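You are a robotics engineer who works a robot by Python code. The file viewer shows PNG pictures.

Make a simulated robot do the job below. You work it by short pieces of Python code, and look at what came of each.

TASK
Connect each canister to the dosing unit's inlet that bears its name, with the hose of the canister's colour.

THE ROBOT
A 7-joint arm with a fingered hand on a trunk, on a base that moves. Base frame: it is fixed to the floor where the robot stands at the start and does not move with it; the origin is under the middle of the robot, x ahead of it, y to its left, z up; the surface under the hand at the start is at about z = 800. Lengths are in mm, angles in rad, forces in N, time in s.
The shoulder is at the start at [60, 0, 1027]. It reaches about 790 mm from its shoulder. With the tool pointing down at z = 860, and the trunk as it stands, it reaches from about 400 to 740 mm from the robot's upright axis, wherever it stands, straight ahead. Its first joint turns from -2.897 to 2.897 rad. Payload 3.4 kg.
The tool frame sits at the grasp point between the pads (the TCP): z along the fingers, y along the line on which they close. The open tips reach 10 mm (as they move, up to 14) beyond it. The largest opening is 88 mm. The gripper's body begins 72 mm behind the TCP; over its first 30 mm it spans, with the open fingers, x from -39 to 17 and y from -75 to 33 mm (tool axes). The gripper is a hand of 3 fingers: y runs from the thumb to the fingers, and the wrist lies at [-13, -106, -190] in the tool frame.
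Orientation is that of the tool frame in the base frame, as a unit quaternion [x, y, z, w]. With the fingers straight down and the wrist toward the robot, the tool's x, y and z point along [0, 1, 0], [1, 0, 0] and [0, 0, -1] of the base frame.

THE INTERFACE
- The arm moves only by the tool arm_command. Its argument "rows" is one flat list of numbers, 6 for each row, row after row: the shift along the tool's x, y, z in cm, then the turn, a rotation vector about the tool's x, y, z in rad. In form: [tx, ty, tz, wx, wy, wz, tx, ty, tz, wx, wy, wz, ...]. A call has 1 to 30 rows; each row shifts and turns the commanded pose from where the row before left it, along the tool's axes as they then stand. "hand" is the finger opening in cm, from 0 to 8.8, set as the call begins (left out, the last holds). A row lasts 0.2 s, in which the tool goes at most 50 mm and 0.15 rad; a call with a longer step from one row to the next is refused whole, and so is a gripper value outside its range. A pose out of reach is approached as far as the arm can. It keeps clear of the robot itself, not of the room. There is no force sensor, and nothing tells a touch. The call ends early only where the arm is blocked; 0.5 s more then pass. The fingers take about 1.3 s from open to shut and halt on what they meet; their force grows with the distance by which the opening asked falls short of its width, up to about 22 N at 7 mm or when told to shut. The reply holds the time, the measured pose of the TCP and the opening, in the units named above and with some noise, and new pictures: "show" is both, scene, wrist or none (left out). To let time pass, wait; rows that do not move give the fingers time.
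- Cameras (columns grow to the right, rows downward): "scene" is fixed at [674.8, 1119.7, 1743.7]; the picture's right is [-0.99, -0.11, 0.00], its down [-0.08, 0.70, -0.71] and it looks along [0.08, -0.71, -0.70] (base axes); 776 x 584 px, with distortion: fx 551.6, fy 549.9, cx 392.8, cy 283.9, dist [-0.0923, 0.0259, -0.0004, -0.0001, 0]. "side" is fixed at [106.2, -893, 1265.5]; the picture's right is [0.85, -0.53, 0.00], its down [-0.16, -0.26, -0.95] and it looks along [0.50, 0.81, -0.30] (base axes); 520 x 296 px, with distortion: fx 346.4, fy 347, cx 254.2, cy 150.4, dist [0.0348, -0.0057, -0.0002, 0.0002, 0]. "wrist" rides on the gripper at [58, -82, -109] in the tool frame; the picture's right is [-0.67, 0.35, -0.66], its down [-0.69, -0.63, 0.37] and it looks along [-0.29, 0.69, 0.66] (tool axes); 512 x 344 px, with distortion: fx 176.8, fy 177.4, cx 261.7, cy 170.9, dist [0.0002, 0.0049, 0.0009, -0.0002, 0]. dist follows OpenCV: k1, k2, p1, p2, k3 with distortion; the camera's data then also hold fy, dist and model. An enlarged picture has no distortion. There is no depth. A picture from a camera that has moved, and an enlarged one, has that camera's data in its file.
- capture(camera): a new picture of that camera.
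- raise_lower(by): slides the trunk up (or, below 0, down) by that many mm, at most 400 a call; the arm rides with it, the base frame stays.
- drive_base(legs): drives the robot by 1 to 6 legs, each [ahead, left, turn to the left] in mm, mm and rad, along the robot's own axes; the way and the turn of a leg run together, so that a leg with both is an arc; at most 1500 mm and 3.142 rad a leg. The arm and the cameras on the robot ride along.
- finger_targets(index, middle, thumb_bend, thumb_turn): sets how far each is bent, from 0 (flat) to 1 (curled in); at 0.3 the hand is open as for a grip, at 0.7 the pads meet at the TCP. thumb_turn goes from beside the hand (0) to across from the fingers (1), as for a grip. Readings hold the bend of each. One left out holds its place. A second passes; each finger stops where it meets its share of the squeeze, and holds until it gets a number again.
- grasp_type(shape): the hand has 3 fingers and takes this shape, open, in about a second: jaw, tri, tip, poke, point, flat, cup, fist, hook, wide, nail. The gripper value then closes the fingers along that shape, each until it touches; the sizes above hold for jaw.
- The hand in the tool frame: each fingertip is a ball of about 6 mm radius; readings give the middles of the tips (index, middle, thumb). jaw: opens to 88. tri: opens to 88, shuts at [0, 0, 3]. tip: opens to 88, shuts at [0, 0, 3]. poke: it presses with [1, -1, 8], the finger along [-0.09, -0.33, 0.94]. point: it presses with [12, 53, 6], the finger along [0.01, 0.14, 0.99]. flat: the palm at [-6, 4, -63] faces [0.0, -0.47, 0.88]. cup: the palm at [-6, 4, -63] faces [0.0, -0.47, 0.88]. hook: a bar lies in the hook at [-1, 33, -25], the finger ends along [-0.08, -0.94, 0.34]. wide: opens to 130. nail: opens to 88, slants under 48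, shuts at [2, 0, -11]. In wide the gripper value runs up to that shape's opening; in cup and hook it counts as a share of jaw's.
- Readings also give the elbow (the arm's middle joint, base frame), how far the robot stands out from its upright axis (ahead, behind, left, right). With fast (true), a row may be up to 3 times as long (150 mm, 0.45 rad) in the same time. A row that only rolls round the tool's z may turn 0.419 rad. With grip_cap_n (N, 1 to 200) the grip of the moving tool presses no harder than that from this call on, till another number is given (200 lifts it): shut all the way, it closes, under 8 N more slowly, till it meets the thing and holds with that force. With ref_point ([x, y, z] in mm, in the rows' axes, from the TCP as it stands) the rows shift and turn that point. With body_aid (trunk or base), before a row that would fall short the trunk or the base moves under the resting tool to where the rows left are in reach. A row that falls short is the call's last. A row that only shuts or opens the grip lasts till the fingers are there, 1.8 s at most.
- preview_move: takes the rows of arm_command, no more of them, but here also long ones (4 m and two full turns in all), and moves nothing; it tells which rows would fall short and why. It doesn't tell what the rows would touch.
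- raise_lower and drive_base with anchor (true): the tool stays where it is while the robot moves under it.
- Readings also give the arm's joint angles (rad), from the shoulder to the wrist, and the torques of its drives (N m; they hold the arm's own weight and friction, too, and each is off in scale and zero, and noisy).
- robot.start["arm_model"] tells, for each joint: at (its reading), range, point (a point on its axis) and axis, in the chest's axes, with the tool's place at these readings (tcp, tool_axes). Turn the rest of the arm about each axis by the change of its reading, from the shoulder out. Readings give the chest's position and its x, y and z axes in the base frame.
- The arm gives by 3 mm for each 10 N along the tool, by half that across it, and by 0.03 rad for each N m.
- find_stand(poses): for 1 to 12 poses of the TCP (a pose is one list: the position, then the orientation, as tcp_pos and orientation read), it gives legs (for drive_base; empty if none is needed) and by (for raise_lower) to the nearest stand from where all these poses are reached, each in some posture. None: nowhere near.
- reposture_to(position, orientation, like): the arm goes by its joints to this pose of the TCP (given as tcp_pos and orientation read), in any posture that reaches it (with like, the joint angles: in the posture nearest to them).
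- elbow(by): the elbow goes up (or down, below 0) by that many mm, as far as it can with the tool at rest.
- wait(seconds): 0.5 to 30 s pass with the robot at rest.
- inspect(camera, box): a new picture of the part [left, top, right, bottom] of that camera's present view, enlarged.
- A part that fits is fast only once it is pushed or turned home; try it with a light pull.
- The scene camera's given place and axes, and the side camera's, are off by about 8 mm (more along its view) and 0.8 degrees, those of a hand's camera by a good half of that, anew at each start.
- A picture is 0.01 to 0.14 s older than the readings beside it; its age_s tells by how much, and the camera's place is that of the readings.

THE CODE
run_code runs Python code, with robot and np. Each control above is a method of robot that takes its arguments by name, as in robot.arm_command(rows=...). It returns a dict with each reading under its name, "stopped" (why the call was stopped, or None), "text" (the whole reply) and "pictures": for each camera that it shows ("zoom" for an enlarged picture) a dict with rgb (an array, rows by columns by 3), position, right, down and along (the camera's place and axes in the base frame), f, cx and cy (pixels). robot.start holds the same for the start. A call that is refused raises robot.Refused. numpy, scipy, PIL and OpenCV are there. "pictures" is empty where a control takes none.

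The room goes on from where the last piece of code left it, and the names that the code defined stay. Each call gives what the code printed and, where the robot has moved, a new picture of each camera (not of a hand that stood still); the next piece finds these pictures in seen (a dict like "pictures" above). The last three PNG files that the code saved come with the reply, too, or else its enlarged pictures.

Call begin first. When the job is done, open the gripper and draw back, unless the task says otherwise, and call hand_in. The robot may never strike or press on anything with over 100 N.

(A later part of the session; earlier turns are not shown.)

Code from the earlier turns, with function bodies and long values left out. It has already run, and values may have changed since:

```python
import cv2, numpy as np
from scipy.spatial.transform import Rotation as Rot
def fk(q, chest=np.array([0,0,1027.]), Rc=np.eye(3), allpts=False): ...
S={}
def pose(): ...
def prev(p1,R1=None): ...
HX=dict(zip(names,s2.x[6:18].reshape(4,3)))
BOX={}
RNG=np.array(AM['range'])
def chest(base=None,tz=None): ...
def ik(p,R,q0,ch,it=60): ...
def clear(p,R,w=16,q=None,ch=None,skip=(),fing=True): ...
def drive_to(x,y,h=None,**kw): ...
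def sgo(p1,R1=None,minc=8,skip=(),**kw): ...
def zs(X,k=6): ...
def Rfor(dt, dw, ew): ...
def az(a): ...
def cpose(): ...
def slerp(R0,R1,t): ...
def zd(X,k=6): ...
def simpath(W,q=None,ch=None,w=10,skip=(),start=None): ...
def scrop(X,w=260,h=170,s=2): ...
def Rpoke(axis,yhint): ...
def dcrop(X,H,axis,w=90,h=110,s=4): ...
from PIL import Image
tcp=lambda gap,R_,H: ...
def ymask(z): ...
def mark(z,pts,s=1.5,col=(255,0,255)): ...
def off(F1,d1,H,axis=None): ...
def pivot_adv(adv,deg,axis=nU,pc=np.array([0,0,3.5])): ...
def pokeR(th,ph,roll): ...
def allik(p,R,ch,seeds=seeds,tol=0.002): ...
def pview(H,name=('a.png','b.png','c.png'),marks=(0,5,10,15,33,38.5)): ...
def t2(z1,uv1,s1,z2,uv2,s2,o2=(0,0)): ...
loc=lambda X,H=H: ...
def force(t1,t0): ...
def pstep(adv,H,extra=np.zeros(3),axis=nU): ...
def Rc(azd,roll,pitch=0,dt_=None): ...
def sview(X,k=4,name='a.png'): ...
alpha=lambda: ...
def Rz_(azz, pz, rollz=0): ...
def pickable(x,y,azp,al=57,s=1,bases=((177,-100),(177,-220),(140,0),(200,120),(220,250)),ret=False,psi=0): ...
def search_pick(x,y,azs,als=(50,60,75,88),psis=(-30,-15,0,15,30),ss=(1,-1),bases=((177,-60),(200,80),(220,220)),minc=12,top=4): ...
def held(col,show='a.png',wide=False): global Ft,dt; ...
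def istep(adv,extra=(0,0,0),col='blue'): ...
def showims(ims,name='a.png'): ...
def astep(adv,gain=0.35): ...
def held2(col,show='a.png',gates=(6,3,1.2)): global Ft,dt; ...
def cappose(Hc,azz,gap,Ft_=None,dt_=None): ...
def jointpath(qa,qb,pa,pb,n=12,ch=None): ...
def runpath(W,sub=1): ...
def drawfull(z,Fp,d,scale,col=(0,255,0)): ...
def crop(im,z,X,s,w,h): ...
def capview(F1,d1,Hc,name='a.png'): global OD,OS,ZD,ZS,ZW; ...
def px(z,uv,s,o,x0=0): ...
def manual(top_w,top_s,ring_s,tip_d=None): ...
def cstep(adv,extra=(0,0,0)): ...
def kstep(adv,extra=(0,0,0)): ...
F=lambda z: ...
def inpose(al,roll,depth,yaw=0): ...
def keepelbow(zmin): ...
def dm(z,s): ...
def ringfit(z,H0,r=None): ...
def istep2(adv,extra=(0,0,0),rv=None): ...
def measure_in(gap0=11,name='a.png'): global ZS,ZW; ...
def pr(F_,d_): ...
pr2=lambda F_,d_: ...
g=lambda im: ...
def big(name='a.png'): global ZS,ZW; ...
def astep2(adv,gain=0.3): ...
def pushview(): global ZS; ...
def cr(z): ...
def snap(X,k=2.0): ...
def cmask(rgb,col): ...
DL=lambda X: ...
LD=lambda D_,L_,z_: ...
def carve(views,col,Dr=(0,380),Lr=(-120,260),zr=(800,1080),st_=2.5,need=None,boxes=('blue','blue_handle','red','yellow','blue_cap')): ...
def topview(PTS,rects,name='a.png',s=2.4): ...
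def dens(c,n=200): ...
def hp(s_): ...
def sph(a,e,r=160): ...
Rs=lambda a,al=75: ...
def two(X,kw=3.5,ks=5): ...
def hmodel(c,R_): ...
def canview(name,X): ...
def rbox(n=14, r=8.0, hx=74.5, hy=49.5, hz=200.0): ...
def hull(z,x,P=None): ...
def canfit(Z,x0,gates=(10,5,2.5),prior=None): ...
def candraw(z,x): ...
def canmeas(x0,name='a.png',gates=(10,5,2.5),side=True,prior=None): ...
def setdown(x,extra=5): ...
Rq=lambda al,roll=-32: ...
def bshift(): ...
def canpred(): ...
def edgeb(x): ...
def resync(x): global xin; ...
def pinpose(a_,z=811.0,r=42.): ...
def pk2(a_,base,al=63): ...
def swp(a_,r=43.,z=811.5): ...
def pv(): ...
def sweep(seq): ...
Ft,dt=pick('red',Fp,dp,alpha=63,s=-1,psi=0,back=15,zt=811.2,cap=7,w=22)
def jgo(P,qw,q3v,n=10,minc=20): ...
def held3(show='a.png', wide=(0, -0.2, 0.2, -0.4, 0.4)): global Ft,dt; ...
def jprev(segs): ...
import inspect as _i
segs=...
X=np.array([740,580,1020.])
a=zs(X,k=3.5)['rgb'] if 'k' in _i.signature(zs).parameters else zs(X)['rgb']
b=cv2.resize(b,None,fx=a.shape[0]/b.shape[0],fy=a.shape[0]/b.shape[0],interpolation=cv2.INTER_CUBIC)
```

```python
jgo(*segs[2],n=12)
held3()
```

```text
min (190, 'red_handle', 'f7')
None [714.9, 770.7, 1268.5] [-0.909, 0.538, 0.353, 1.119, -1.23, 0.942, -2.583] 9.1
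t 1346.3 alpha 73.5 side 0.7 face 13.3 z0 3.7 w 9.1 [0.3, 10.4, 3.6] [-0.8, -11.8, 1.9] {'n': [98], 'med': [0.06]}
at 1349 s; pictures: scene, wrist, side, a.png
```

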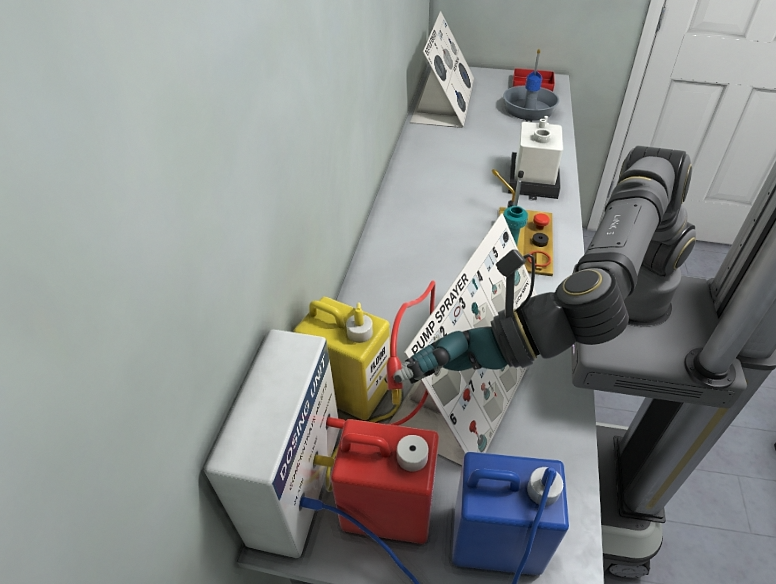

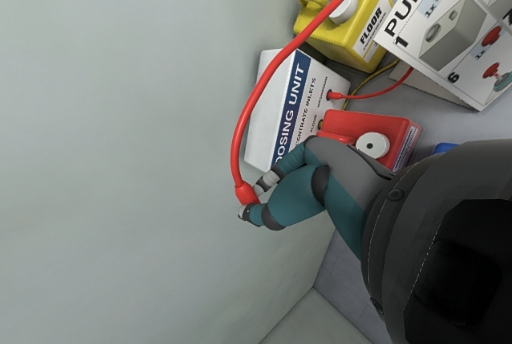

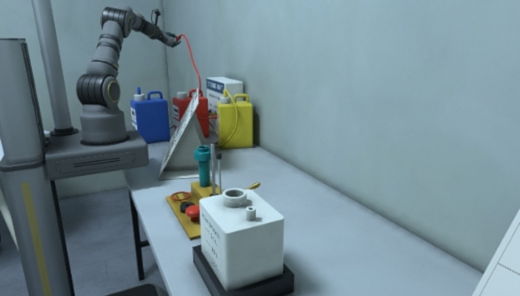

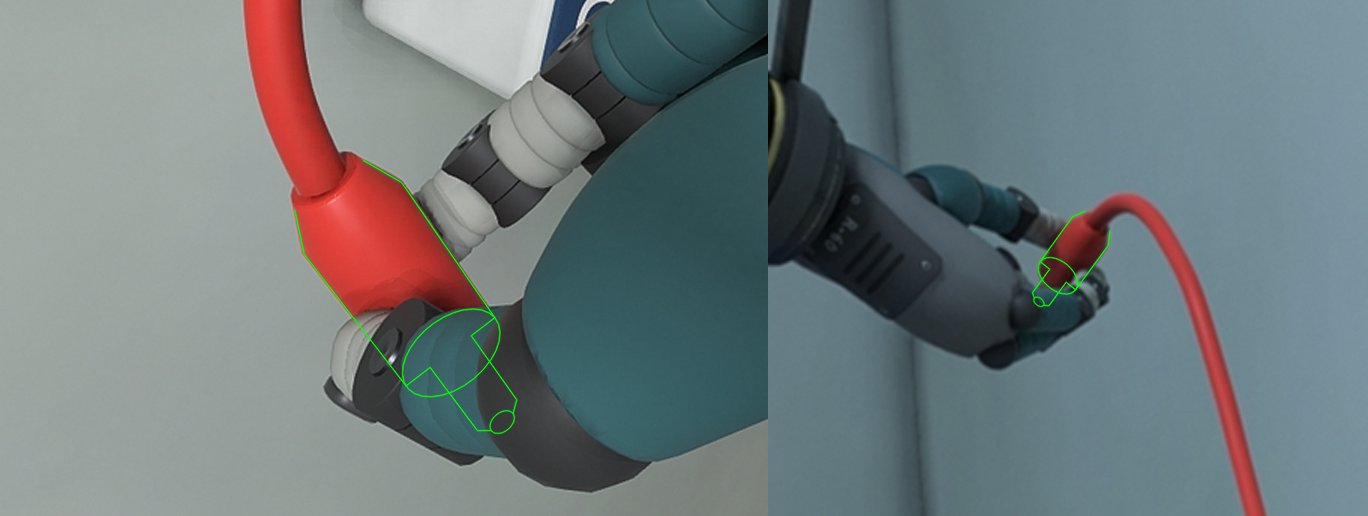

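```python
jgo((707,757,1215),[-1.65,0.95,-2.5],0.2,n=8)
held3()
p,R=cpose(); print(R@dt, np.degrees(np.arctan2(R[1,2],R[0,2])))
```

```text
min (137, 'bplug', 'h4')
None [706.9, 756.9, 1217.8] [-1.004, 0.497, 0.206, 1.45, -1.651, 0.948, -2.506] 11.1
t 1352.6 alpha 57.3 side 0.5 face 11.1 z0 4.2 w 11.1 [2.0, 10.4, 2.8] [1.6, -11.6, 2.1] {'n': [97], 'med': [0.06]}
[ 0.182  0.616 -0.767] 42.85153831610298
at 1353 s; pictures: scene, wrist, side, a.png
```

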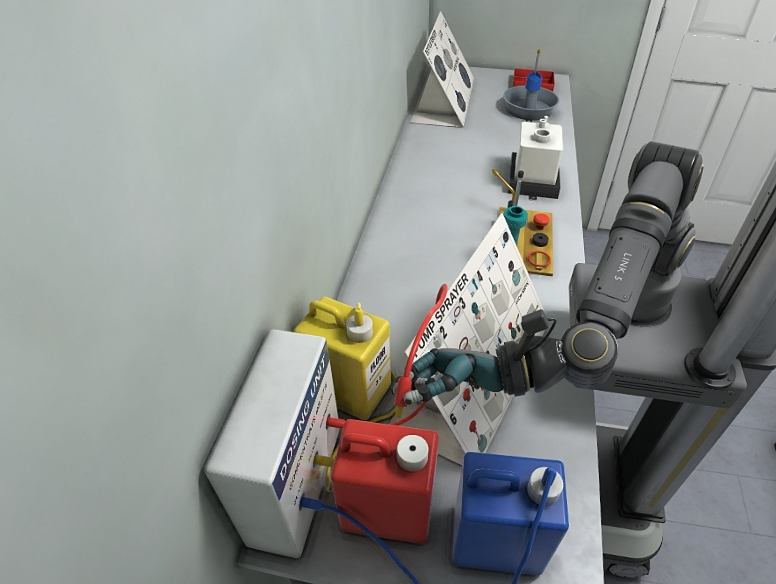

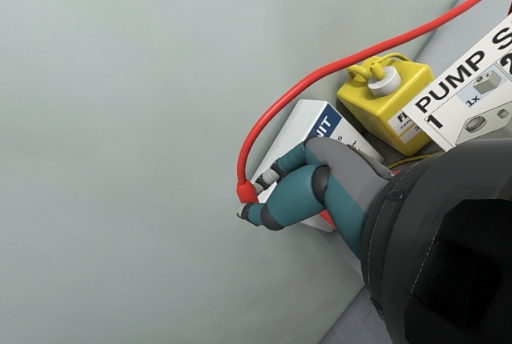

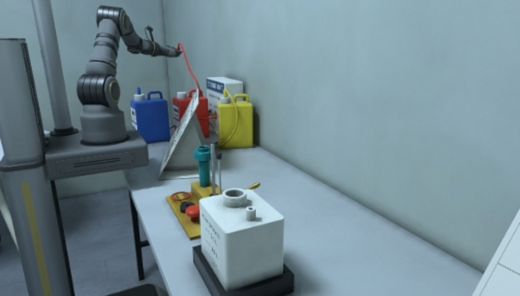

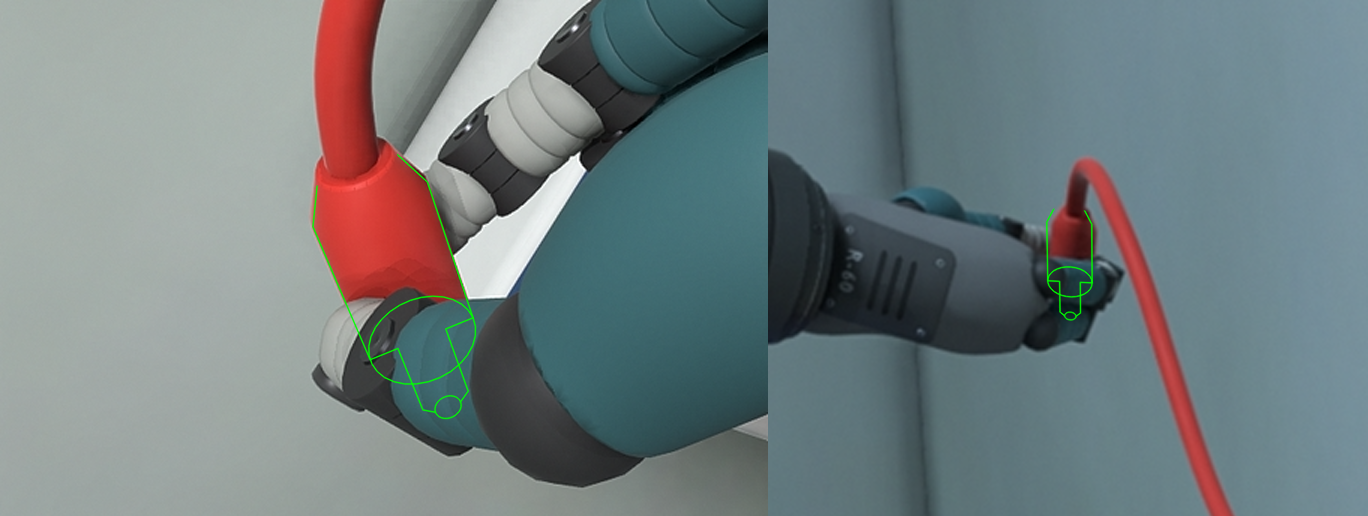

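```python
Hc=HX['red'].copy(); print(Hc, S['joint angles'])
```

```text
[ 697.733  720.85  1026.1  ] [-1.004, 0.497, 0.206, 1.45, -1.651, 0.948, -2.506]
at 1353 s; pictures: none, as the robot has not moved
```

```python
q0=np.array(S['joint angles']); ch=chest()
for al in (45,55,65,75):
    a=np.radians(al); d_=np.array([-np.sin(a),0,np.cos(a)]); F_=np.array([0,-0.6,3.5])+11.5*d_
    for azz in (-20,-10,0,10,20,30,45):
        p_,R_=cappose(Hc,azz,-11,F_,d_)
        # continuous IK from here
        q=q0.copy(); p0,R0=pose()
        for t in np.linspace(0,1,12)[1:]:
            q,e=ik(p0+(p_-p0)*t,slerp(R0,R_,t),q,ch)
        print(al,azz,np.round(q,2),round(e,3),clear(p_,R_,w=11,q=q,skip=('red_cap','redcap'))) 
print(list(BOX.keys())); print(RNG)
```

```text
45 -20 [-1.12  1.38  0.67  0.18 -1.53  1.99 -2.98] 0.35 [(26, 'red_handle', 'f2'), (30, 'red', 'f1'), (39, 'blue_handle', 'h1')]
45 -10 [-1.02  1.27  0.76  0.45 -1.6   1.99 -2.92] 0.499 [(27, 'red_handle', 'f0'), (30, 'red', 'f1'), (40, 'blue_handle', 'h1')]
45 0 [-1.03  1.29  0.71  0.44 -1.58  1.89 -2.98] 0.487 [(25, 'red_handle', 'f0'), (30, 'red', 'f1'), (42, 'blue_handle', 'h2')]
45 10 [-0.92  1.16  0.73  0.72 -1.57  1.77 -2.98] 0.36 [(24, 'red_handle', 'f0'), (30, 'red', 'f1'), (42, 'blue_handle', 'h6')]
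45 20 [-0.79  1.01  0.75  1.06 -1.57  1.62 -2.98] 0.322 [(22, 'red_handle', 'f0'), (30, 'red', 'f1'), (40, 'blue_handle', 'h6')]
45 30 [-0.7   0.88  0.74  1.29 -1.57  1.44 -2.98] 0.331 [(20, 'red_handle', 'f0'), (30, 'red', 'f1'), (42, 'blue_handle', 'h6')]
45 45 [-0.63  0.7   0.65  1.54 -1.57  1.11 -2.98] 0.376 [(19, 'red_handle', 'f0'), (30, 'red', 'f1'), (48, 'blue_handle', 'h6')]
55 -20 [-1.08  1.29  0.6   0.45 -1.55  1.99 -2.83] 0.371 [(24, 'blue_handle', 'h1'), (26, 'red_handle', 'f2'), (29, 'red', 'f1')]
55 -10 [-1.06  1.29  0.64  0.5  -1.61  1.99 -2.89] 0.375 [(25, 'blue_handle', 'h1'), (28, 'red_handle', 'f2'), (29, 'red', 'f1')]
55 0 [-1.15  1.42  0.53  0.21 -1.58  1.85 -2.98] 0.286 [(26, 'blue_handle', 'h2'), (26, 'red_handle', 'f0'), (29, 'red', 'f1')]
55 10 [-0.96  1.1   0.57  0.88 -1.54  1.7  -2.98] 0.151 [(24, 'red_handle', 'f0'), (28, 'blue_handle', 'h2'), (29, 'red', 'f1')]
55 20 [-0.9   0.93  0.51  1.18 -1.52  1.5  -2.98] 0.105 [(23, 'red_handle', 'f0'), (27, 'bplug', 'h4'), (29, 'red', 'f1')]
55 30 [-0.9   0.77  0.4   1.41 -1.51  1.27 -2.98] 0.088 [(21, 'red_handle', 'f0'), (29, 'red', 'f1'), (31, 'bplug', 'h4')]
55 45 [-0.97  0.6   0.18  1.65 -1.58  0.9  -2.98] 0.055 [(19, 'red_handle', 'f0'), (29, 'red', 'f1'), (42, 'blue_handle', 'h6')]
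65 -20 [-1.13  1.33  0.46  0.45 -1.55  1.99 -2.82] 0.302 [(9, 'blue_handle', 'h1'), (26, 'bplug', 'fore0.8'), (26, 'red_handle', 'f2')]
65 -10 [-1.2   1.48  0.44  0.18 -1.62  1.97 -2.98] 0.189 [(10, 'blue_handle', 'h2'), (10, 'bplug', 'fore0.8'), (28, 'red', 'f1')]
65 0 [-1.16  1.36  0.33  0.4  -1.49  1.81 -2.98] 0.154 [(9, 'blue_handle', 'h2'), (13, 'bplug', 'fore0.8'), (27, 'red_handle', 'f0')]
65 10 [-1.14  1.05  0.19  0.97 -1.37  1.57 -2.95] 0.0 [(4, 'bplug', 'h4'), (10, 'blue_handle', 'h3'), (25, 'red_handle', 'f0')]
65 20 [-1.1   0.89  0.19  1.27 -1.45  1.39 -2.88] 0.0 [(0, 'bplug', 'h4'), (13, 'blue_handle', 'h3'), (24, 'red_handle', 'f0')]
65 30 [-1.07  0.76  0.17  1.49 -1.56  1.21 -2.81] 0.0 [(10, 'bplug', 'h5'), (22, 'red_handle', 'f0'), (25, 'blue_handle', 'h6')]
65 45 [-1.01  0.62  0.14  1.74 -1.81  0.94 -2.7 ] 0.001 [(20, 'red_handle', 'f0'), (28, 'red', 'f1'), (37, 'blue_handle', 'h6')]
75 -20 [-1.18  1.37  0.32  0.45 -1.54  1.99 -2.8 ] 0.248 [(-6, 'blue_handle', 'h1'), (2, 'bplug', 'fore0.8'), (26, 'blue', 'h3')]
75 -10 [-1.18  1.38  0.3   0.45 -1.55  1.95 -2.84] 0.194 [(-8, 'blue_handle', 'h2'), (-4, 'bplug', 'fore0.8'), (26, 'blue', 'h3')]
75 0 [-1.21  1.37  0.13  0.48 -1.42  1.77 -2.97] 0.0 [(-9, 'blue_handle', 'h2'), (-8, 'bplug', 'fore0.8'), (13, 'blue_cap', 'h4')]
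75 10 [-1.17  1.08  0.14  1.01 -1.47  1.59 -2.77] 0.0 [(-20, 'bplug', 'h4'), (-12, 'blue_handle', 'h3'), (8, 'blue_cap', 'h4')]
75 20 [-1.14  0.93  0.14  1.31 -1.57  1.42 -2.66] 0.0 [(-25, 'bplug', 'h4'), (-5, 'blue_handle', 'h3'), (8, 'blue_cap', 'h4')]
75 30 [-1.11  0.8   0.13  1.53 -1.7   1.26 -2.57] 0.0 [(-9, 'bplug', 'h5'), (11, 'blue_cap', 'h5'), (14, 'blue_handle', 'h3')]
75 45 [-1.05  0.67  0.09  1.77 -2.    1.04 -2.4 ] 0.0 [(21, 'red_handle', 'f0'), (27, 'red', 'f4'), (33, 'blue_handle', 'h6')]
['red', 'red_cap', 'red_handle', 'blue', 'blue_cap', 'blue_handle', 'yellow', 'yellow_cap', 'yellow_handle', 'unit', 'table', 'wall', 'sign', 'signback', 'tray', 'tank', 'pump', 'rods', 'nozzle', 'yplug', 'yplug2', 'bplug2', 'bplug', 'rplug2']
[[-2.862  2.862]
 [-1.466  2.059]
 [-2.566  2.566]
 [ 0.035  2.566]
 [-2.862  2.862]
 [-2.007  2.007]
 [-3.002  3.002]]
at 1353 s; pictures: none, as the robot has not moved
```

```python
def ik3(p,R,q0,ch,q3,it=80):
    q=np.array(q0,float); q[2]=q3; idx=[0,1,3,4,5,6]
    for k in range(it):
        pp,RR,P,A=fk(q,*ch,allpts=True)
        e=np.r_[(p-pp)/300,Rot.from_matrix(R@RR.T).as_rotvec()]
        if np.linalg.norm(e)<1e-3: break
        J=np.vstack([np.cross(A,pp-P).T/300,A.T])[:,idx]
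        dq=np.linalg.solve(J.T@J+1e-4*np.eye(6),J.T@e); dq*=min(1,0.3/np.abs(dq).max()); q[idx]+=dq
    return q,np.linalg.norm(e)
for al in (40,50,60):
    a=np.radians(al); d_=np.array([-np.sin(a),0,np.cos(a)]); F_=np.array([0,-0.6,3.5])+11.5*d_
    for azz in (20,35,50,65,80):
        p_,R_=cappose(Hc,azz,-11,F_,d_)
        for q3 in (0.2,-0.2,-0.6):
            q,e=ik3(p_,R_,[-1,0.6,0,1.7,-1.6,0.9,-2.9],ch,q3)
            print(al,azz,np.round(q,2),round(e,3),clear(p_,R_,w=11,q=q,skip=('red_cap','red','red_handle'))[:2]) 
```

```text
40 20 [-1.06  0.93  0.2   0.95 -1.08  1.46 -3.48] 0.001 [(45, 'blue_handle', 'h6'), (67, 'bplug', 'h4')]
40 20 [-1.26  0.93 -0.2   0.94 -0.78  1.35 -3.56] 0.0 [(45, 'blue_handle', 'h6'), (67, 'bplug', 'h4')]
40 20 [-1.44  1.   -0.6   0.94 -0.44  1.27 -3.68] 0.0 [(45, 'blue_handle', 'h6'), (67, 'bplug', 'h4')]
40 35 [-1.    0.73  0.2   1.29 -1.16  1.16 -3.51] 0.0 [(47, 'blue_handle', 'h6'), (68, 'bplug', 'h4')]
40 35 [-1.26  0.73 -0.2   1.29 -0.89  1.04 -3.6 ] 0.0 [(47, 'blue_handle', 'h6'), (68, 'bplug', 'h4')]
40 35 [-1.51  0.81 -0.6   1.29 -0.57  0.93 -3.74] 0.0 [(47, 'blue_handle', 'h6'), (68, 'bplug', 'h4')]
40 50 [-0.93  0.59  0.2   1.52 -1.25  0.87 -3.58] 0.0 [(53, 'blue_handle', 'h6'), (71, 'blue', 'f5')]
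40 50 [-1.23  0.59 -0.2   1.52 -1.02  0.74 -3.66] 0.0 [(53, 'blue_handle', 'h6'), (71, 'blue', 'f5')]
40 50 [-1.51  0.67 -0.6   1.52 -0.7   0.63 -3.82] 0.0 [(53, 'blue_handle', 'h6'), (71, 'blue', 'f5')]
40 65 [-0.83  0.5   0.2   1.66 -1.35  0.58 -3.68] 0.0 [(60, 'blue_handle', 'f8'), (70, 'blue', 'f5')]
40 65 [-1.16  0.5  -0.2   1.66 -1.13  0.46 -3.76] 0.0 [(60, 'blue_handle', 'f8'), (70, 'blue', 'f5')]
40 65 [-1.47  0.57 -0.6   1.66 -0.76  0.34 -3.99] 0.0 [(60, 'blue_handle', 'f8'), (70, 'blue', 'f5')]
40 80 [-0.73  0.47  0.2   1.72 -1.38  0.29 -3.86] 0.0 [(66, 'blue_handle', 'f5'), (68, 'sign', 'h1')]
40 80 [-1.06  0.47 -0.2   1.72 -1.06  0.17 -4.05] 0.0 [(66, 'blue_handle', 'f5'), (68, 'sign', 'h1')]
40 80 [-1.38  0.53 -0.6   1.72  0.09  0.09 -5.06] 0.0 [(66, 'blue_handle', 'f5'), (68, 'sign', 'h1')]
50 20 [-1.07  0.88  0.2   1.12 -1.23  1.39 -3.23] 0.0 [(35, 'blue_handle', 'h6'), (40, 'bplug', 'h4')]
50 20 [-1.3   0.88 -0.2   1.12 -0.94  1.26 -3.3 ] 0.0 [(35, 'blue_handle', 'h6'), (40, 'bplug', 'h4')]
50 20 [-1.52  0.96 -0.6   1.12 -0.61  1.15 -3.42] 0.0 [(35, 'blue_handle', 'h6'), (40, 'bplug', 'h4')]
50 35 [-1.01  0.7   0.2   1.44 -1.35  1.1  -3.22] 0.0 [(39, 'blue_handle', 'h6'), (47, 'bplug', 'h4')]
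50 35 [-1.29  0.7  -0.2   1.44 -1.11  0.96 -3.28] 0.0 [(39, 'blue_handle', 'h6'), (47, 'bplug', 'h4')]
50 35 [-1.57  0.77 -0.6   1.44 -0.81  0.82 -3.4 ] 0.0 [(39, 'blue_handle', 'h6'), (47, 'bplug', 'h4')]
50 50 [-0.92  0.56  0.2   1.66 -1.52  0.81 -3.21] 0.0 [(48, 'blue_handle', 'h6'), (67, 'blue', 'f8')]
50 50 [-1.24  0.56 -0.2   1.66 -1.34  0.67 -3.24] 0.0 [(48, 'blue_handle', 'h6'), (67, 'blue', 'f8')]
50 50 [-1.55  0.64 -0.6   1.66 -1.09  0.52 -3.34] 0.0 [(48, 'blue_handle', 'h6'), (67, 'blue', 'f8')]
50 65 [-0.81  0.48  0.2   1.79 -1.78  0.52 -3.15] 0.0 [(59, 'blue_handle', 'f8'), (61, 'sign', 'h0')]
50 65 [-1.15  0.48 -0.2   1.79 -1.7   0.39 -3.1 ] 0.001 [(59, 'blue_handle', 'f8'), (61, 'sign', 'h0')]
50 65 [-1.48  0.55 -0.6   1.79 -1.59  0.24 -3.07] 0.0 [(59, 'blue_handle', 'f8'), (61, 'sign', 'h0')]
50 80 [-0.69  0.46  0.2   1.83 -2.32  0.25 -2.84] 0.0 [(55, 'sign', 'h1'), (66, 'blue_handle', 'f5')]
50 80 [-1.03  0.46 -0.2   1.83 -2.67  0.17 -2.35] 0.0 [(55, 'sign', 'h1'), (66, 'blue_handle', 'f5')]
50 80 [-1.37  0.52 -0.6   1.83 -3.44  0.16 -1.44] 0.0 [(55, 'sign', 'h1'), (66, 'blue_handle', 'f5')]
60 20 [-1.09  0.88  0.2   1.23 -1.38  1.38 -2.99] 0.0 [(13, 'bplug', 'h4'), (22, 'blue_handle', 'h3')]
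60 20 [-1.34  0.88 -0.2   1.23 -1.11  1.23 -3.04] 0.0 [(13, 'bplug', 'h4'), (22, 'blue_handle', 'h3')]
60 20 [-1.57  0.96 -0.6   1.23 -0.78  1.09 -3.15] 0.0 [(13, 'bplug', 'h4'), (22, 'blue_handle', 'h3')]
60 35 [-1.02  0.7   0.2   1.55 -1.55  1.11 -2.92] 0.0 [(29, 'bplug', 'h4'), (32, 'blue_handle', 'h6')]
60 35 [-1.32  0.7  -0.2   1.55 -1.34  0.94 -2.95] 0.0 [(29, 'bplug', 'h4'), (32, 'blue_handle', 'h6')]
60 35 [-1.61  0.78 -0.6   1.55 -1.07  0.78 -3.03] 0.001 [(29, 'bplug', 'h4'), (32, 'blue_handle', 'h6')]
60 50 [-0.92  0.57  0.2   1.76 -1.81  0.84 -2.83] 0.0 [(44, 'blue_handle', 'h6'), (58, 'blue', 'h6')]
60 50 [-1.25  0.57 -0.2   1.76 -1.69  0.69 -2.79] 0.0 [(44, 'blue_handle', 'h6'), (58, 'blue', 'h6')]
60 50 [-1.57  0.65 -0.6   1.76 -1.53  0.52 -2.78] 0.0 [(44, 'blue_handle', 'h6'), (58, 'blue', 'h6')]
60 65 [-0.8   0.49  0.2   1.88 -2.21  0.59 -2.64] 0.0 [(52, 'sign', 'h0'), (57, 'blue_handle', 'f8')]
60 65 [-1.14  0.5  -0.2   1.88 -2.23  0.48 -2.47] 0.0 [(52, 'sign', 'h0'), (57, 'blue_handle', 'f8')]
60 65 [-1.48  0.57 -0.6   1.88 -2.32  0.36 -2.22] 0.0 [(52, 'sign', 'h0'), (57, 'blue_handle', 'f8')]
60 80 [-0.66  0.48  0.2   1.91 -2.89  0.41 -2.19] 0.0 [(44, 'sign', 'h1'), (66, 'blue_handle', 'f5')]
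60 80 [-1.01  0.48 -0.2   1.91 -3.09  0.39 -1.84] 0.0 [(44, 'sign', 'h1'), (66, 'blue_handle', 'f5')]
60 80 [-1.35  0.55 -0.6   1.91 -3.32  0.4  -1.44] 0.0 [(44, 'sign', 'h1'), (66, 'blue_handle', 'f5')]
at 1353 s; pictures: none, as the robot has not moved
```

```python
for base in [(218,380,-0.092),(240,490,-0.092),(250,600,-0.092)]:
    ch_=chest(base); print('base',base)
    for al in (35,45,55):
        a=np.radians(al); d_=np.array([-np.sin(a),0,np.cos(a)]); F_=np.array([0,-0.6,3.5])+11.5*d_
        for azz in (0,15,30,45):
            p_,R_=cappose(Hc,azz,-11,F_,d_); best=None
            for q3 in (0.8,0.4,0,-0.4):
                q,e=ik3(p_,R_,[-0.7,0.4,0,2.0,-1.8,0.9,-2.7],ch_,q3)
                m=min((q-RNG[:,0]).min(),(RNG[:,1]-q).min())-(10 if e>0.01 else 0)
                if best is None or m>best[0]: best=(m,q,e)
            m,q,e=best
            print(' ',al,azz,'margin %.2f'%m,np.round(q,2),clear(p_,R_,w=11,q=q,ch=ch_,skip=('red_cap','red','red_handle'))[:1]) 
```

```text
base (218, 380, -0.092)
  35 0 margin -0.32 [-0.74  1.07  0.8   0.87 -1.42  1.89 -3.33] [(56, 'blue_handle', 'h6')]
  35 15 margin -0.36 [-0.61  0.88  0.8   1.24 -1.4   1.65 -3.37] [(51, 'blue_handle', 'h6')]
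  35 30 margin -0.45 [-0.49  0.72  0.8   1.5  -1.41  1.39 -3.46] [(50, 'blue_handle', 'h6')]
  35 45 margin -0.57 [-0.38  0.58  0.8   1.69 -1.44  1.11 -3.57] [(54, 'blue_handle', 'h6')]
  45 0 margin -0.13 [-0.72  1.04  0.8   1.03 -1.51  1.86 -3.13] [(42, 'blue_handle', 'h2')]
  45 15 margin -0.15 [-0.59  0.85  0.8   1.38 -1.51  1.62 -3.15] [(41, 'blue_handle', 'h6')]
  45 30 margin -0.21 [-0.47  0.69  0.8   1.64 -1.56  1.34 -3.21] [(42, 'blue_handle', 'h6')]
  45 45 margin -0.27 [-0.35  0.54  0.8   1.83 -1.64  1.04 -3.27] [(48, 'blue_handle', 'h6')]
  55 0 margin 0.05 [-0.72  1.04  0.8   1.14 -1.62  1.87 -2.96] [(26, 'blue_handle', 'h2')]
  55 15 margin 0.05 [-0.59  0.86  0.8   1.49 -1.65  1.63 -2.95] [(28, 'bplug', 'h4')]
  55 30 margin 0.05 [-0.77  0.57  0.4   1.75 -1.55  1.17 -2.95] [(31, 'bplug', 'h4')]
  55 45 margin 0.13 [-1.37  0.44 -0.4   1.94 -1.57  0.64 -2.88] [(42, 'blue_handle', 'h6')]
base (240, 490, -0.092)
  35 0 margin -0.13 [-0.38  0.64  0.8   1.61 -1.19  1.64 -3.13] [(56, 'blue_handle', 'h6')]
  35 15 margin -0.26 [-0.3   0.48  0.8   1.82 -1.24  1.39 -3.26] [(51, 'blue_handle', 'h6')]
  35 30 margin -0.39 [-0.21  0.32  0.8   2.   -1.29  1.1  -3.39] [(50, 'blue_handle', 'h6')]
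  35 45 margin -0.53 [-0.09  0.18  0.8   2.14 -1.35  0.77 -3.53] [(54, 'blue_handle', 'h6')]
  45 0 margin 0.07 [-0.4   0.64  0.8   1.71 -1.31  1.64 -2.94] [(42, 'blue_handle', 'h2')]
  45 15 margin -0.02 [-0.32  0.46  0.8   1.94 -1.38  1.37 -3.02] [(41, 'blue_handle', 'h6')]
  45 30 margin -0.10 [-0.21  0.29  0.8   2.13 -1.48  1.05 -3.1 ] [(42, 'blue_handle', 'h6')]
  45 45 margin -0.12 [-1.24  0.11 -0.4   2.26 -1.58  0.59 -3.12] [(48, 'blue_handle', 'h6')]
  55 0 margin 0.27 [-0.42  0.67  0.8   1.78 -1.45  1.68 -2.74] [(26, 'blue_handle', 'h2')]
  55 15 margin 0.22 [-0.34  0.49  0.8   2.02 -1.54  1.41 -2.78] [(28, 'bplug', 'h4')]
  55 30 margin 0.22 [-0.98  0.22  0.    2.22 -1.59  0.92 -2.78] [(31, 'bplug', 'h4')]
  55 45 margin 0.20 [-1.24  0.13 -0.4   2.36 -1.97  0.65 -2.63] [(42, 'blue_handle', 'h6')]
base (250, 600, -0.092)
  35 0 margin -0.19 [-0.08  0.29  0.8   2.03 -1.11  1.34 -3.19] [(56, 'blue_handle', 'h6')]
  35 15 margin -0.34 [ 0.    0.11  0.8   2.2  -1.15  1.04 -3.35] [(51, 'blue_handle', 'h6')]
  35 30 margin -0.48 [-1.1  -0.05 -0.4   2.34 -1.26  0.75 -3.48] [(50, 'blue_handle', 'h6')]
  35 45 margin -0.60 [-0.98 -0.14 -0.4   2.43 -1.45  0.5  -3.6 ] [(54, 'blue_handle', 'h6')]
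  45 0 margin 0.06 [-0.11  0.28  0.8   2.13 -1.25  1.33 -2.94] [(42, 'blue_handle', 'h2')]
  45 15 margin -0.04 [-0.02  0.09  0.8   2.31 -1.35  1.01 -3.04] [(41, 'blue_handle', 'h6')]
  45 30 margin -0.08 [-1.11 -0.07 -0.4   2.46 -1.57  0.73 -3.08] [(42, 'blue_handle', 'h6')]
  45 45 margin 0.02 [-0.53 -0.15  0.    2.54 -1.97  0.42 -2.97] [(48, 'blue_handle', 'h6')]
  55 0 margin 0.31 [-0.15  0.32  0.8   2.2  -1.41  1.39 -2.69] [(26, 'blue_handle', 'h2')]
  55 15 margin 0.16 [-1.23  0.09 -0.4   2.4  -1.5   0.96 -2.72] [(28, 'bplug', 'h4')]
  55 30 margin 0.01 [-1.11 -0.05 -0.4   2.55 -1.89  0.78 -2.66] [(31, 'bplug', 'h4')]
  55 45 margin -0.07 [-0.9  -0.13 -0.4   2.63 -2.45  0.57 -2.45] [(42, 'blue_handle', 'h6')]
at 1353 s; pictures: none, as the robot has not moved
```

```python
p0,R0=pose(); q=np.array(S['joint angles'])
for t in np.linspace(0,1,7)[1:]:
    ch_=chest((218+4*t,309+181*t,-0.092)); q,e=ik(p0,R0,q,ch_); print(np.round(q,2),round(e,3),clear(p0,R0,w=11,q=q,ch=ch_)[0])
r=drive_to(222,490,anchor=True); print(r['stopped'],S['joint angles'],S['width'])
held3()
```

```text
[-0.97  0.4   0.19  1.6  -1.68  0.91 -2.45] 0.0 (139, 'bplug', 'h4')
[-0.94  0.3   0.18  1.73 -1.71  0.87 -2.39] 0.0 (139, 'bplug', 'h4')
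[-0.91  0.21  0.16  1.85 -1.75  0.82 -2.34] 0.0 (139, 'bplug', 'h4')
[-0.87  0.12  0.13  1.96 -1.79  0.78 -2.3 ] 0.0 (139, 'bplug', 'h4')
[-0.84  0.03  0.11  2.06 -1.84  0.72 -2.26] 0.0 (139, 'bplug', 'h4')
[-0.81 -0.05  0.08  2.15 -1.9   0.67 -2.21] 0.0 (139, 'bplug', 'h4')
base [221.7, 483.9, -0.093] tcp [705.7, 758.2, 1217.6]
None [-0.798, -0.045, 0.077, 2.149, -1.901, 0.66, -2.213] 10.6
t 1356.9 alpha 48.0 side 0.3 face 11.3 z0 4.1 w 10.6 [0.3, 11.4, 2.9] [1.6, -11.6, 2.1] {'n': [99], 'med': [0.06]}
at 1357 s; pictures: scene, wrist, side, a.png
```

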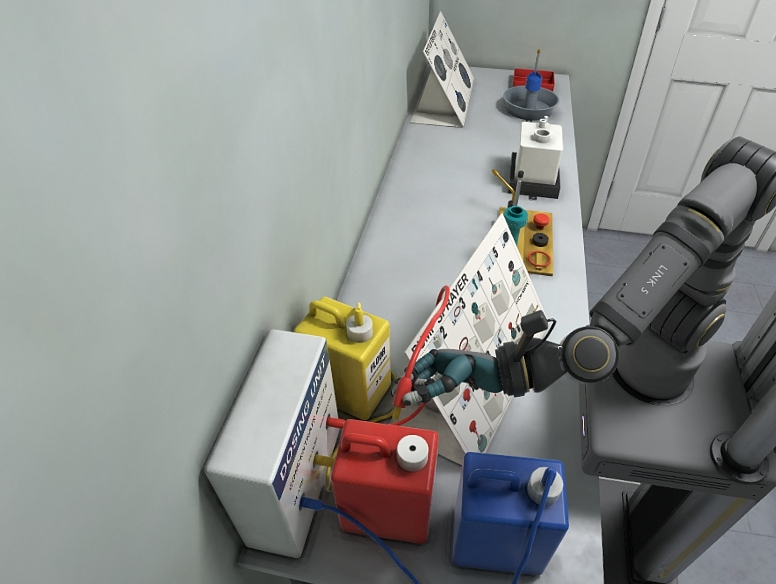

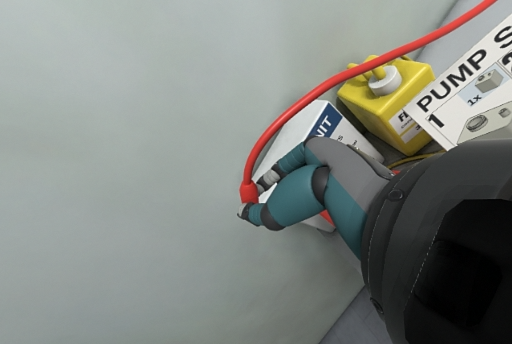

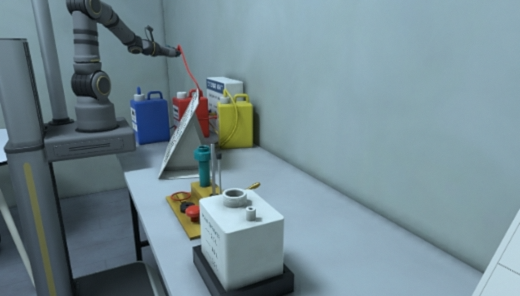

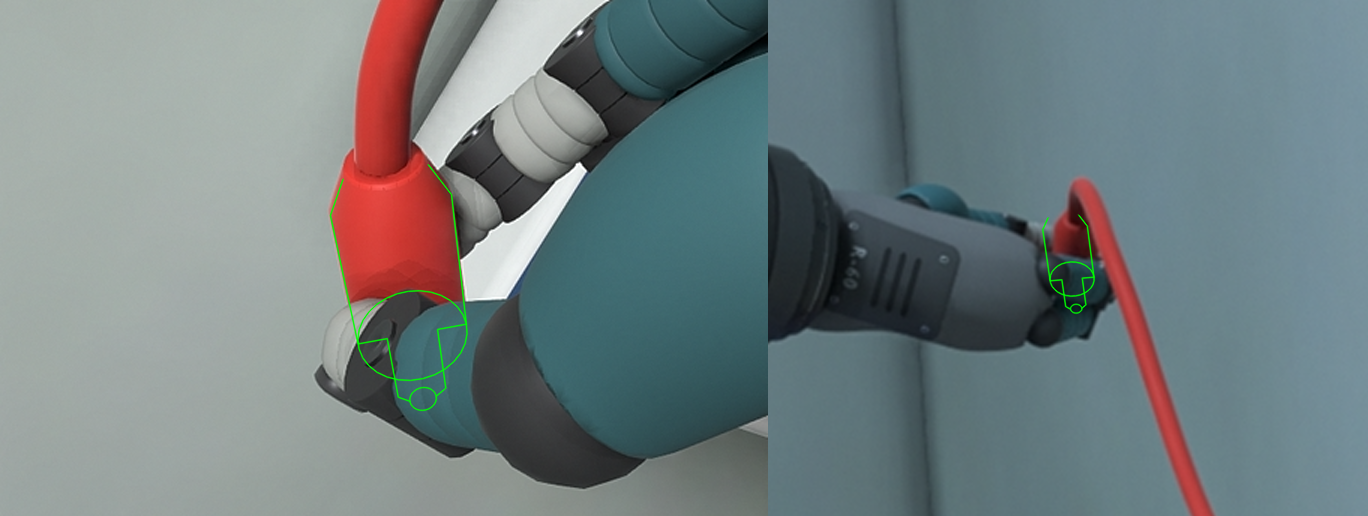

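```python
def dal(al): a=np.radians(al); return np.array([-np.sin(a),0,np.cos(a)])
R1=Rfor(dal(62),[0.07,0.55,-0.83],-az(-8)); p1=np.array([705,745,1205.])
p2,R2=cappose(Hc,0,70,np.array([0,-.6,3.5])+11.3*dal(58),dal(58))
p3,R3=cappose(Hc,0,-11,np.array([0,-.6,3.5])+11.3*dal(58),dal(58))
print(R1[:,2],R2[:,2])
simpath([(p1,R1),(p2,R2),(p3,R3)],skip=('red_cap',))
print(prev(p1,R1))
```

```text
[ 0.908  0.139 -0.396] [ 0.848  0.    -0.53 ]
[ 705.  745. 1205.] [-0.87  0.28  0.15  1.48 -0.92  1.37 -2.8 ] elbow [ 353.  564. 1353.] (141, 'bplug', 'h3') 0.0
[ 695.  720. 1125.] [-0.93  0.4   0.13  1.7  -1.18  1.47 -2.97] elbow [ 367.  588. 1339.] (81, 'red_handle', 'f1') 0.0
[ 695.  720. 1044.] [-0.94  0.55  0.12  1.76 -1.22  1.39 -2.77] elbow [ 388.  614. 1316.] (21, 'blue_handle', 'h2') 0.0
every row is in reach
fingertips at the last pose, as now bent (base frame): [[708.0, 736.0, 1198.0], [659.0, 744.0, 1221.0], [710.0, 755.0, 1212.0]]
at 1357 s; pictures: scene, wrist, side
```

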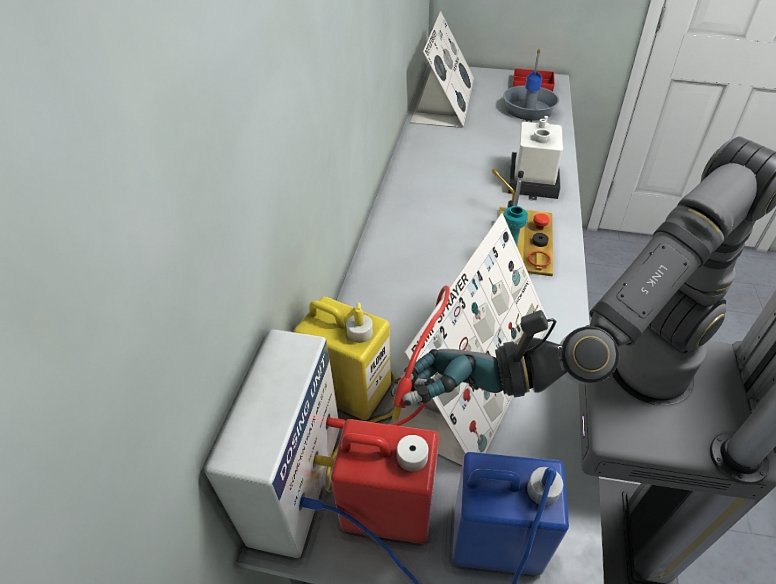

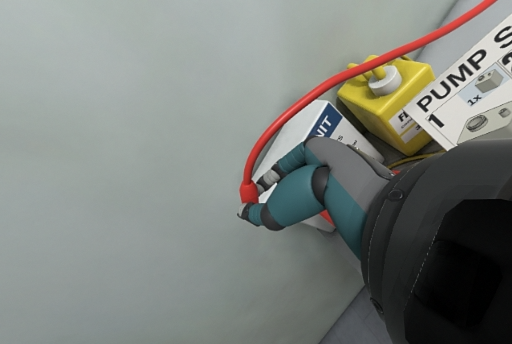

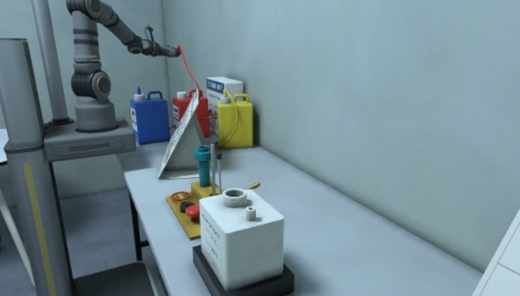

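```python
sgo(p1,R1,step=12,astep=0.07); print(S['joint angles'])
held3(); p,R=cpose(); print(R@dt)
```

```text
path clearance (141, 'bplug', 'h3', np.float64(0.08)) ik 0.0 [-0.87  0.28  0.15  1.48 -0.92  1.37 -2.8 ]
[-0.855, 0.286, 0.166, 1.473, -0.929, 1.37, -2.8]
t 1360.3 alpha 45.6 side -1.2 face 11.4 z0 4.0 w 9.9 [0.3, 11.4, 2.9] [0.8, -12.2, 2.8] {'n': [99], 'med': [0.1]}
[ 0.349  0.504 -0.79 ]
at 1363 s; pictures: scene, wrist, side, a.png
```

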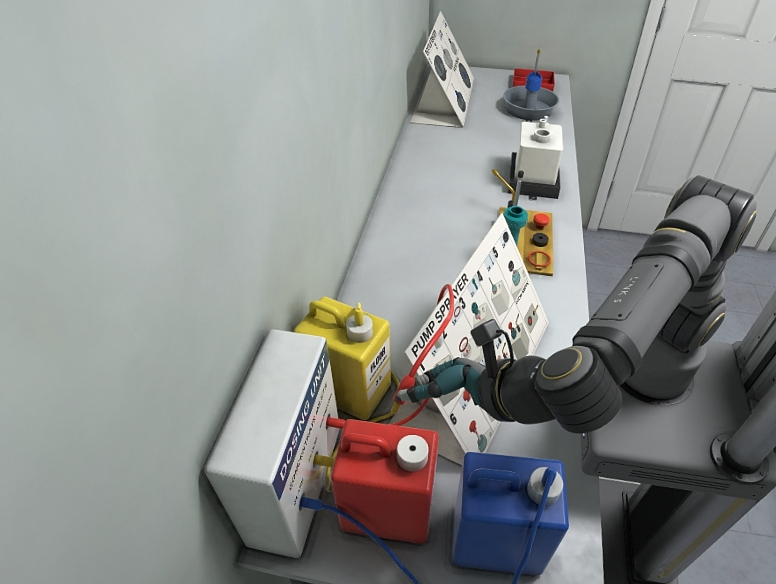

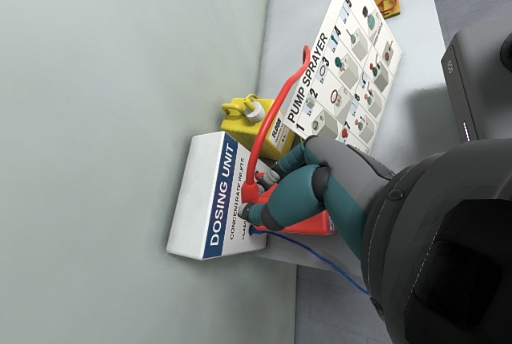

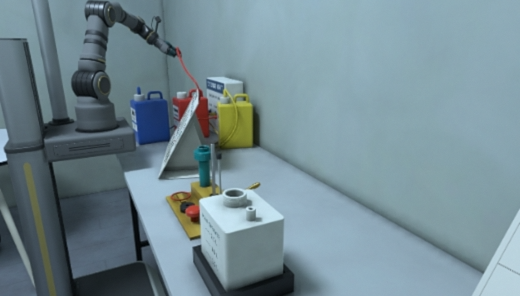

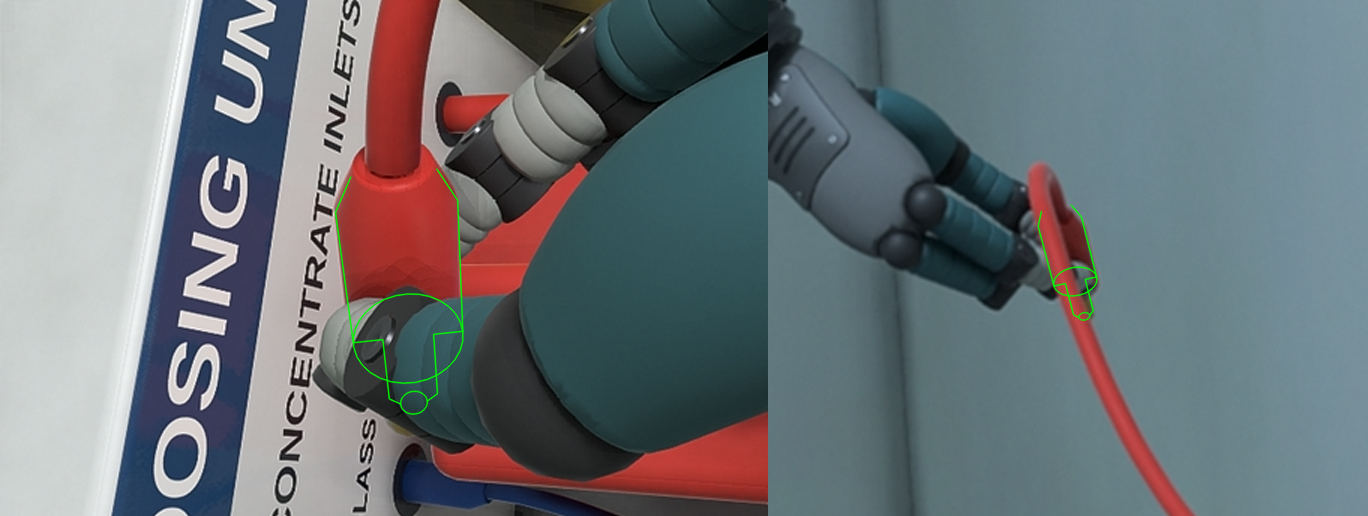

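```python
for base in [(222,484,-0.093),(245,500,-0.093),(250,540,-0.093)]:
    ch_=chest(base); print(base)
    for al in (42,47,52):
      for azz in (-10,0,10):
        out=[]
        for q3 in (0.2,0.6,1.0):
            ms=[]
            for gap in (25,-11):
                p_,R_=cappose(Hc,azz,gap,np.array([0,-.6,3.5])+11.3*dal(al),dal(al))
                q,e=ik3(p_,R_,[-0.7,0.4,0,1.8,-1.3,1.4,-2.9],ch_,q3); ms.append(min((q-RNG[:,0]).min(),(RNG[:,1]-q).min()))
            out.append('%.2f/%.2f q6 %.2f c%d'%(ms[0],ms[1],q[5],clear(p_,R_,w=11,q=q,ch=ch_,skip=('red_cap','red','red_handle'))[0][0]))
        print('  ',al,azz,out)
```

```text
(222, 484, -0.093)
   42 -10 ['-0.16/-0.08 q6 1.58 c44', '-0.08/-0.01 q6 1.72 c44', '-0.02/0.05 q6 1.92 c44']
   42 0 ['-0.21/-0.13 q6 1.42 c46', '-0.14/-0.06 q6 1.56 c46', '-0.09/-0.01 q6 1.76 c46']
   42 10 ['-0.26/-0.17 q6 1.26 c45', '-0.21/-0.12 q6 1.39 c45', '-0.16/-0.08 q6 1.59 c45']
   47 -10 ['-0.06/0.02 q6 1.58 c36', '0.01/0.09 q6 1.73 c36', '0.06/0.08 q6 1.93 c36']
   47 0 ['-0.10/-0.01 q6 1.42 c39', '-0.04/0.04 q6 1.56 c39', '0.00/0.08 q6 1.77 c39']
   47 10 ['-0.14/-0.04 q6 1.25 c39', '-0.10/0.00 q6 1.39 c39', '-0.06/0.03 q6 1.59 c39']
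   52 -10 ['0.04/0.11 q6 1.58 c29', '0.10/0.18 q6 1.74 c29', '0.04/0.05 q6 1.95 c29']
   52 0 ['0.01/0.10 q6 1.42 c31', '0.06/0.15 q6 1.58 c31', '0.09/0.17 q6 1.80 c31']
   52 10 ['-0.01/0.09 q6 1.26 c33', '0.02/0.12 q6 1.40 c33', '0.05/0.13 q6 1.62 c33']
(245, 500, -0.093)
   42 -10 ['-0.10/-0.03 q6 1.55 c44', '-0.03/0.05 q6 1.68 c44', '0.04/0.12 q6 1.88 c44']
   42 0 ['-0.16/-0.08 q6 1.40 c46', '-0.10/-0.01 q6 1.53 c46', '-0.04/0.05 q6 1.72 c46']
   42 10 ['-0.22/-0.13 q6 1.25 c45', '-0.18/-0.08 q6 1.36 c45', '-0.13/-0.03 q6 1.53 c45']
   47 -10 ['-0.01/0.07 q6 1.55 c36', '0.06/0.15 q6 1.69 c36', '0.10/0.11 q6 1.90 c36']
   47 0 ['-0.05/0.04 q6 1.40 c39', '0.00/0.09 q6 1.53 c39', '0.05/0.14 q6 1.73 c39']
   47 10 ['-0.10/0.00 q6 1.24 c39', '-0.06/0.04 q6 1.36 c39', '-0.02/0.08 q6 1.55 c39']
   52 -10 ['0.09/0.17 q6 1.56 c29', '0.16/0.24 q6 1.71 c29', '0.08/0.08 q6 1.92 c29']
   52 0 ['0.06/0.15 q6 1.41 c31', '0.11/0.20 q6 1.55 c31', '0.15/0.24 q6 1.76 c31']
   52 10 ['0.03/0.13 q6 1.25 c33', '0.06/0.17 q6 1.38 c33', '0.09/0.19 q6 1.57 c33']
(250, 540, -0.093)
   42 -10 ['-0.09/-0.01 q6 1.47 c44', '-0.03/0.06 q6 1.59 c44', '0.05/0.14 q6 1.77 c44']
   42 0 ['-0.16/-0.06 q6 1.33 c46', '-0.11/-0.01 q6 1.43 c46', '-0.05/0.05 q6 1.60 c46']
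   42 10 ['-0.22/-0.11 q6 1.17 c45', '-0.19/-0.08 q6 1.26 c45', '-0.15/-0.03 q6 1.40 c45']
   47 -10 ['0.01/0.10 q6 1.47 c36', '0.07/0.16 q6 1.60 c36', '0.14/0.21 q6 1.79 c36']
   47 0 ['-0.04/0.06 q6 1.33 c39', '0.00/0.11 q6 1.44 c39', '0.05/0.16 q6 1.62 c39']
   47 10 ['-0.09/0.02 q6 1.17 c39', '-0.07/0.06 q6 1.26 c39', '-0.03/0.09 q6 1.41 c39']
   52 -10 ['0.12/0.20 q6 1.48 c29', '0.17/0.26 q6 1.62 c29', '0.19/0.18 q6 1.83 c29']
   52 0 ['0.08/0.18 q6 1.34 c31', '0.12/0.22 q6 1.46 c31', '0.16/0.26 q6 1.65 c31']
   52 10 ['0.04/0.16 q6 1.19 c33', '0.06/0.19 q6 1.28 c33', '0.09/0.21 q6 1.44 c33']
at 1363 s; pictures: none, as the robot has not moved
```

```python
r=drive_to(244,512,anchor=True); print(r['stopped'],S['joint angles'],S['elbow'])
p0,R0=pose()
for q3 in (0.2,0.5,0.8,1.0):
    q,e=ik3(p0,R0,S['joint angles'],chest(),q3); print(np.round(q,2),np.round(fk(q,*chest(),allpts=True)[2][3]),clear(p0,R0,w=11,q=q)[0])
```

```text
base [244.2, 518.0, -0.089] tcp [705.7, 744.3, 1205.2]
None [-0.838, 0.143, 0.166, 1.655, -0.916, 1.333, -2.775] [352.4, 567.2, 1367.5]
[-0.81  0.14  0.2   1.66 -0.92  1.34 -2.77] [ 353.  565. 1366.] (147, 'red_handle', 'f4')
[-0.54  0.16  0.5   1.66 -0.96  1.37 -2.75] [ 361.  559. 1365.] (147, 'red_handle', 'f4')
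[-0.28  0.19  0.8   1.66 -1.02  1.41 -2.72] [ 372.  552. 1364.] (147, 'red_handle', 'f4')
[-0.12  0.24  1.    1.66 -1.08  1.45 -2.7 ] [ 382.  545. 1362.] (147, 'red_handle', 'f4')
at 1367 s; pictures: scene, wrist, side
```

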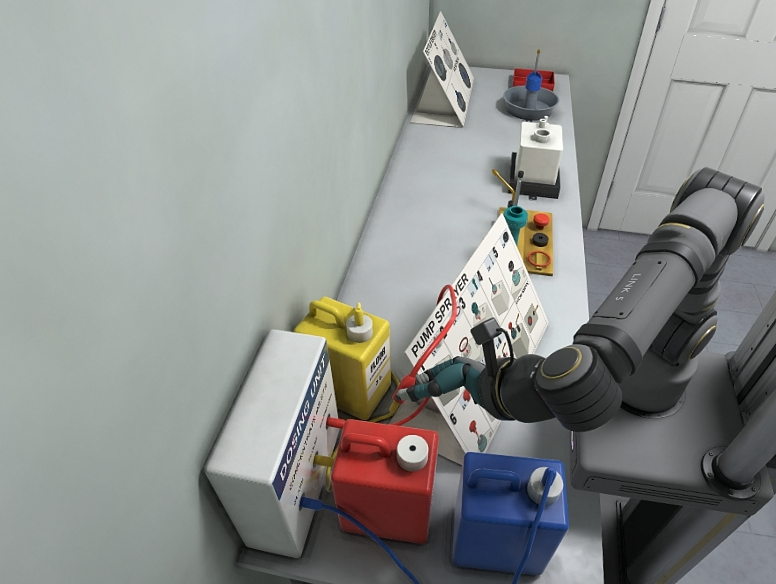

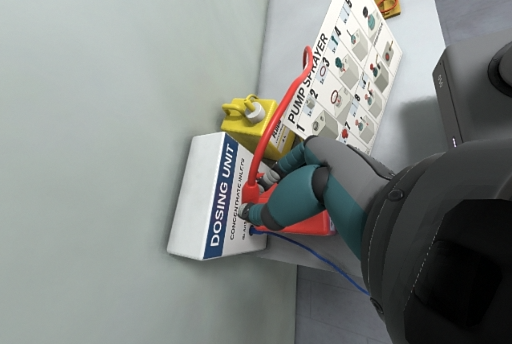

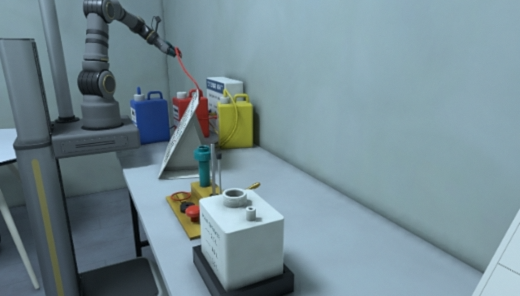

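```python
held3(); p,R=cpose(); print(R@dt)
X=np.array([690,560,1130.]); a=zs(X,k=3)['rgb']; b=zd(X,k=4)['rgb']
b=cv2.resize(b,None,fx=a.shape[0]/b.shape[0],fy=a.shape[0]/b.shape[0],interpolation=cv2.INTER_CUBIC)
Image.fromarray(np.hstack([a,b])).save('b.png')
```

```text
t 1367.0 alpha 38.5 side -4.8 face 12.4 z0 4.1 w 10.3 [0.3, 11.4, 2.9] [-1.2, -12.5, 1.6] {'n': [104], 'med': [0.1]}
[ 0.466  0.518 -0.718]
at 1372 s; pictures: a.png, b.png
```

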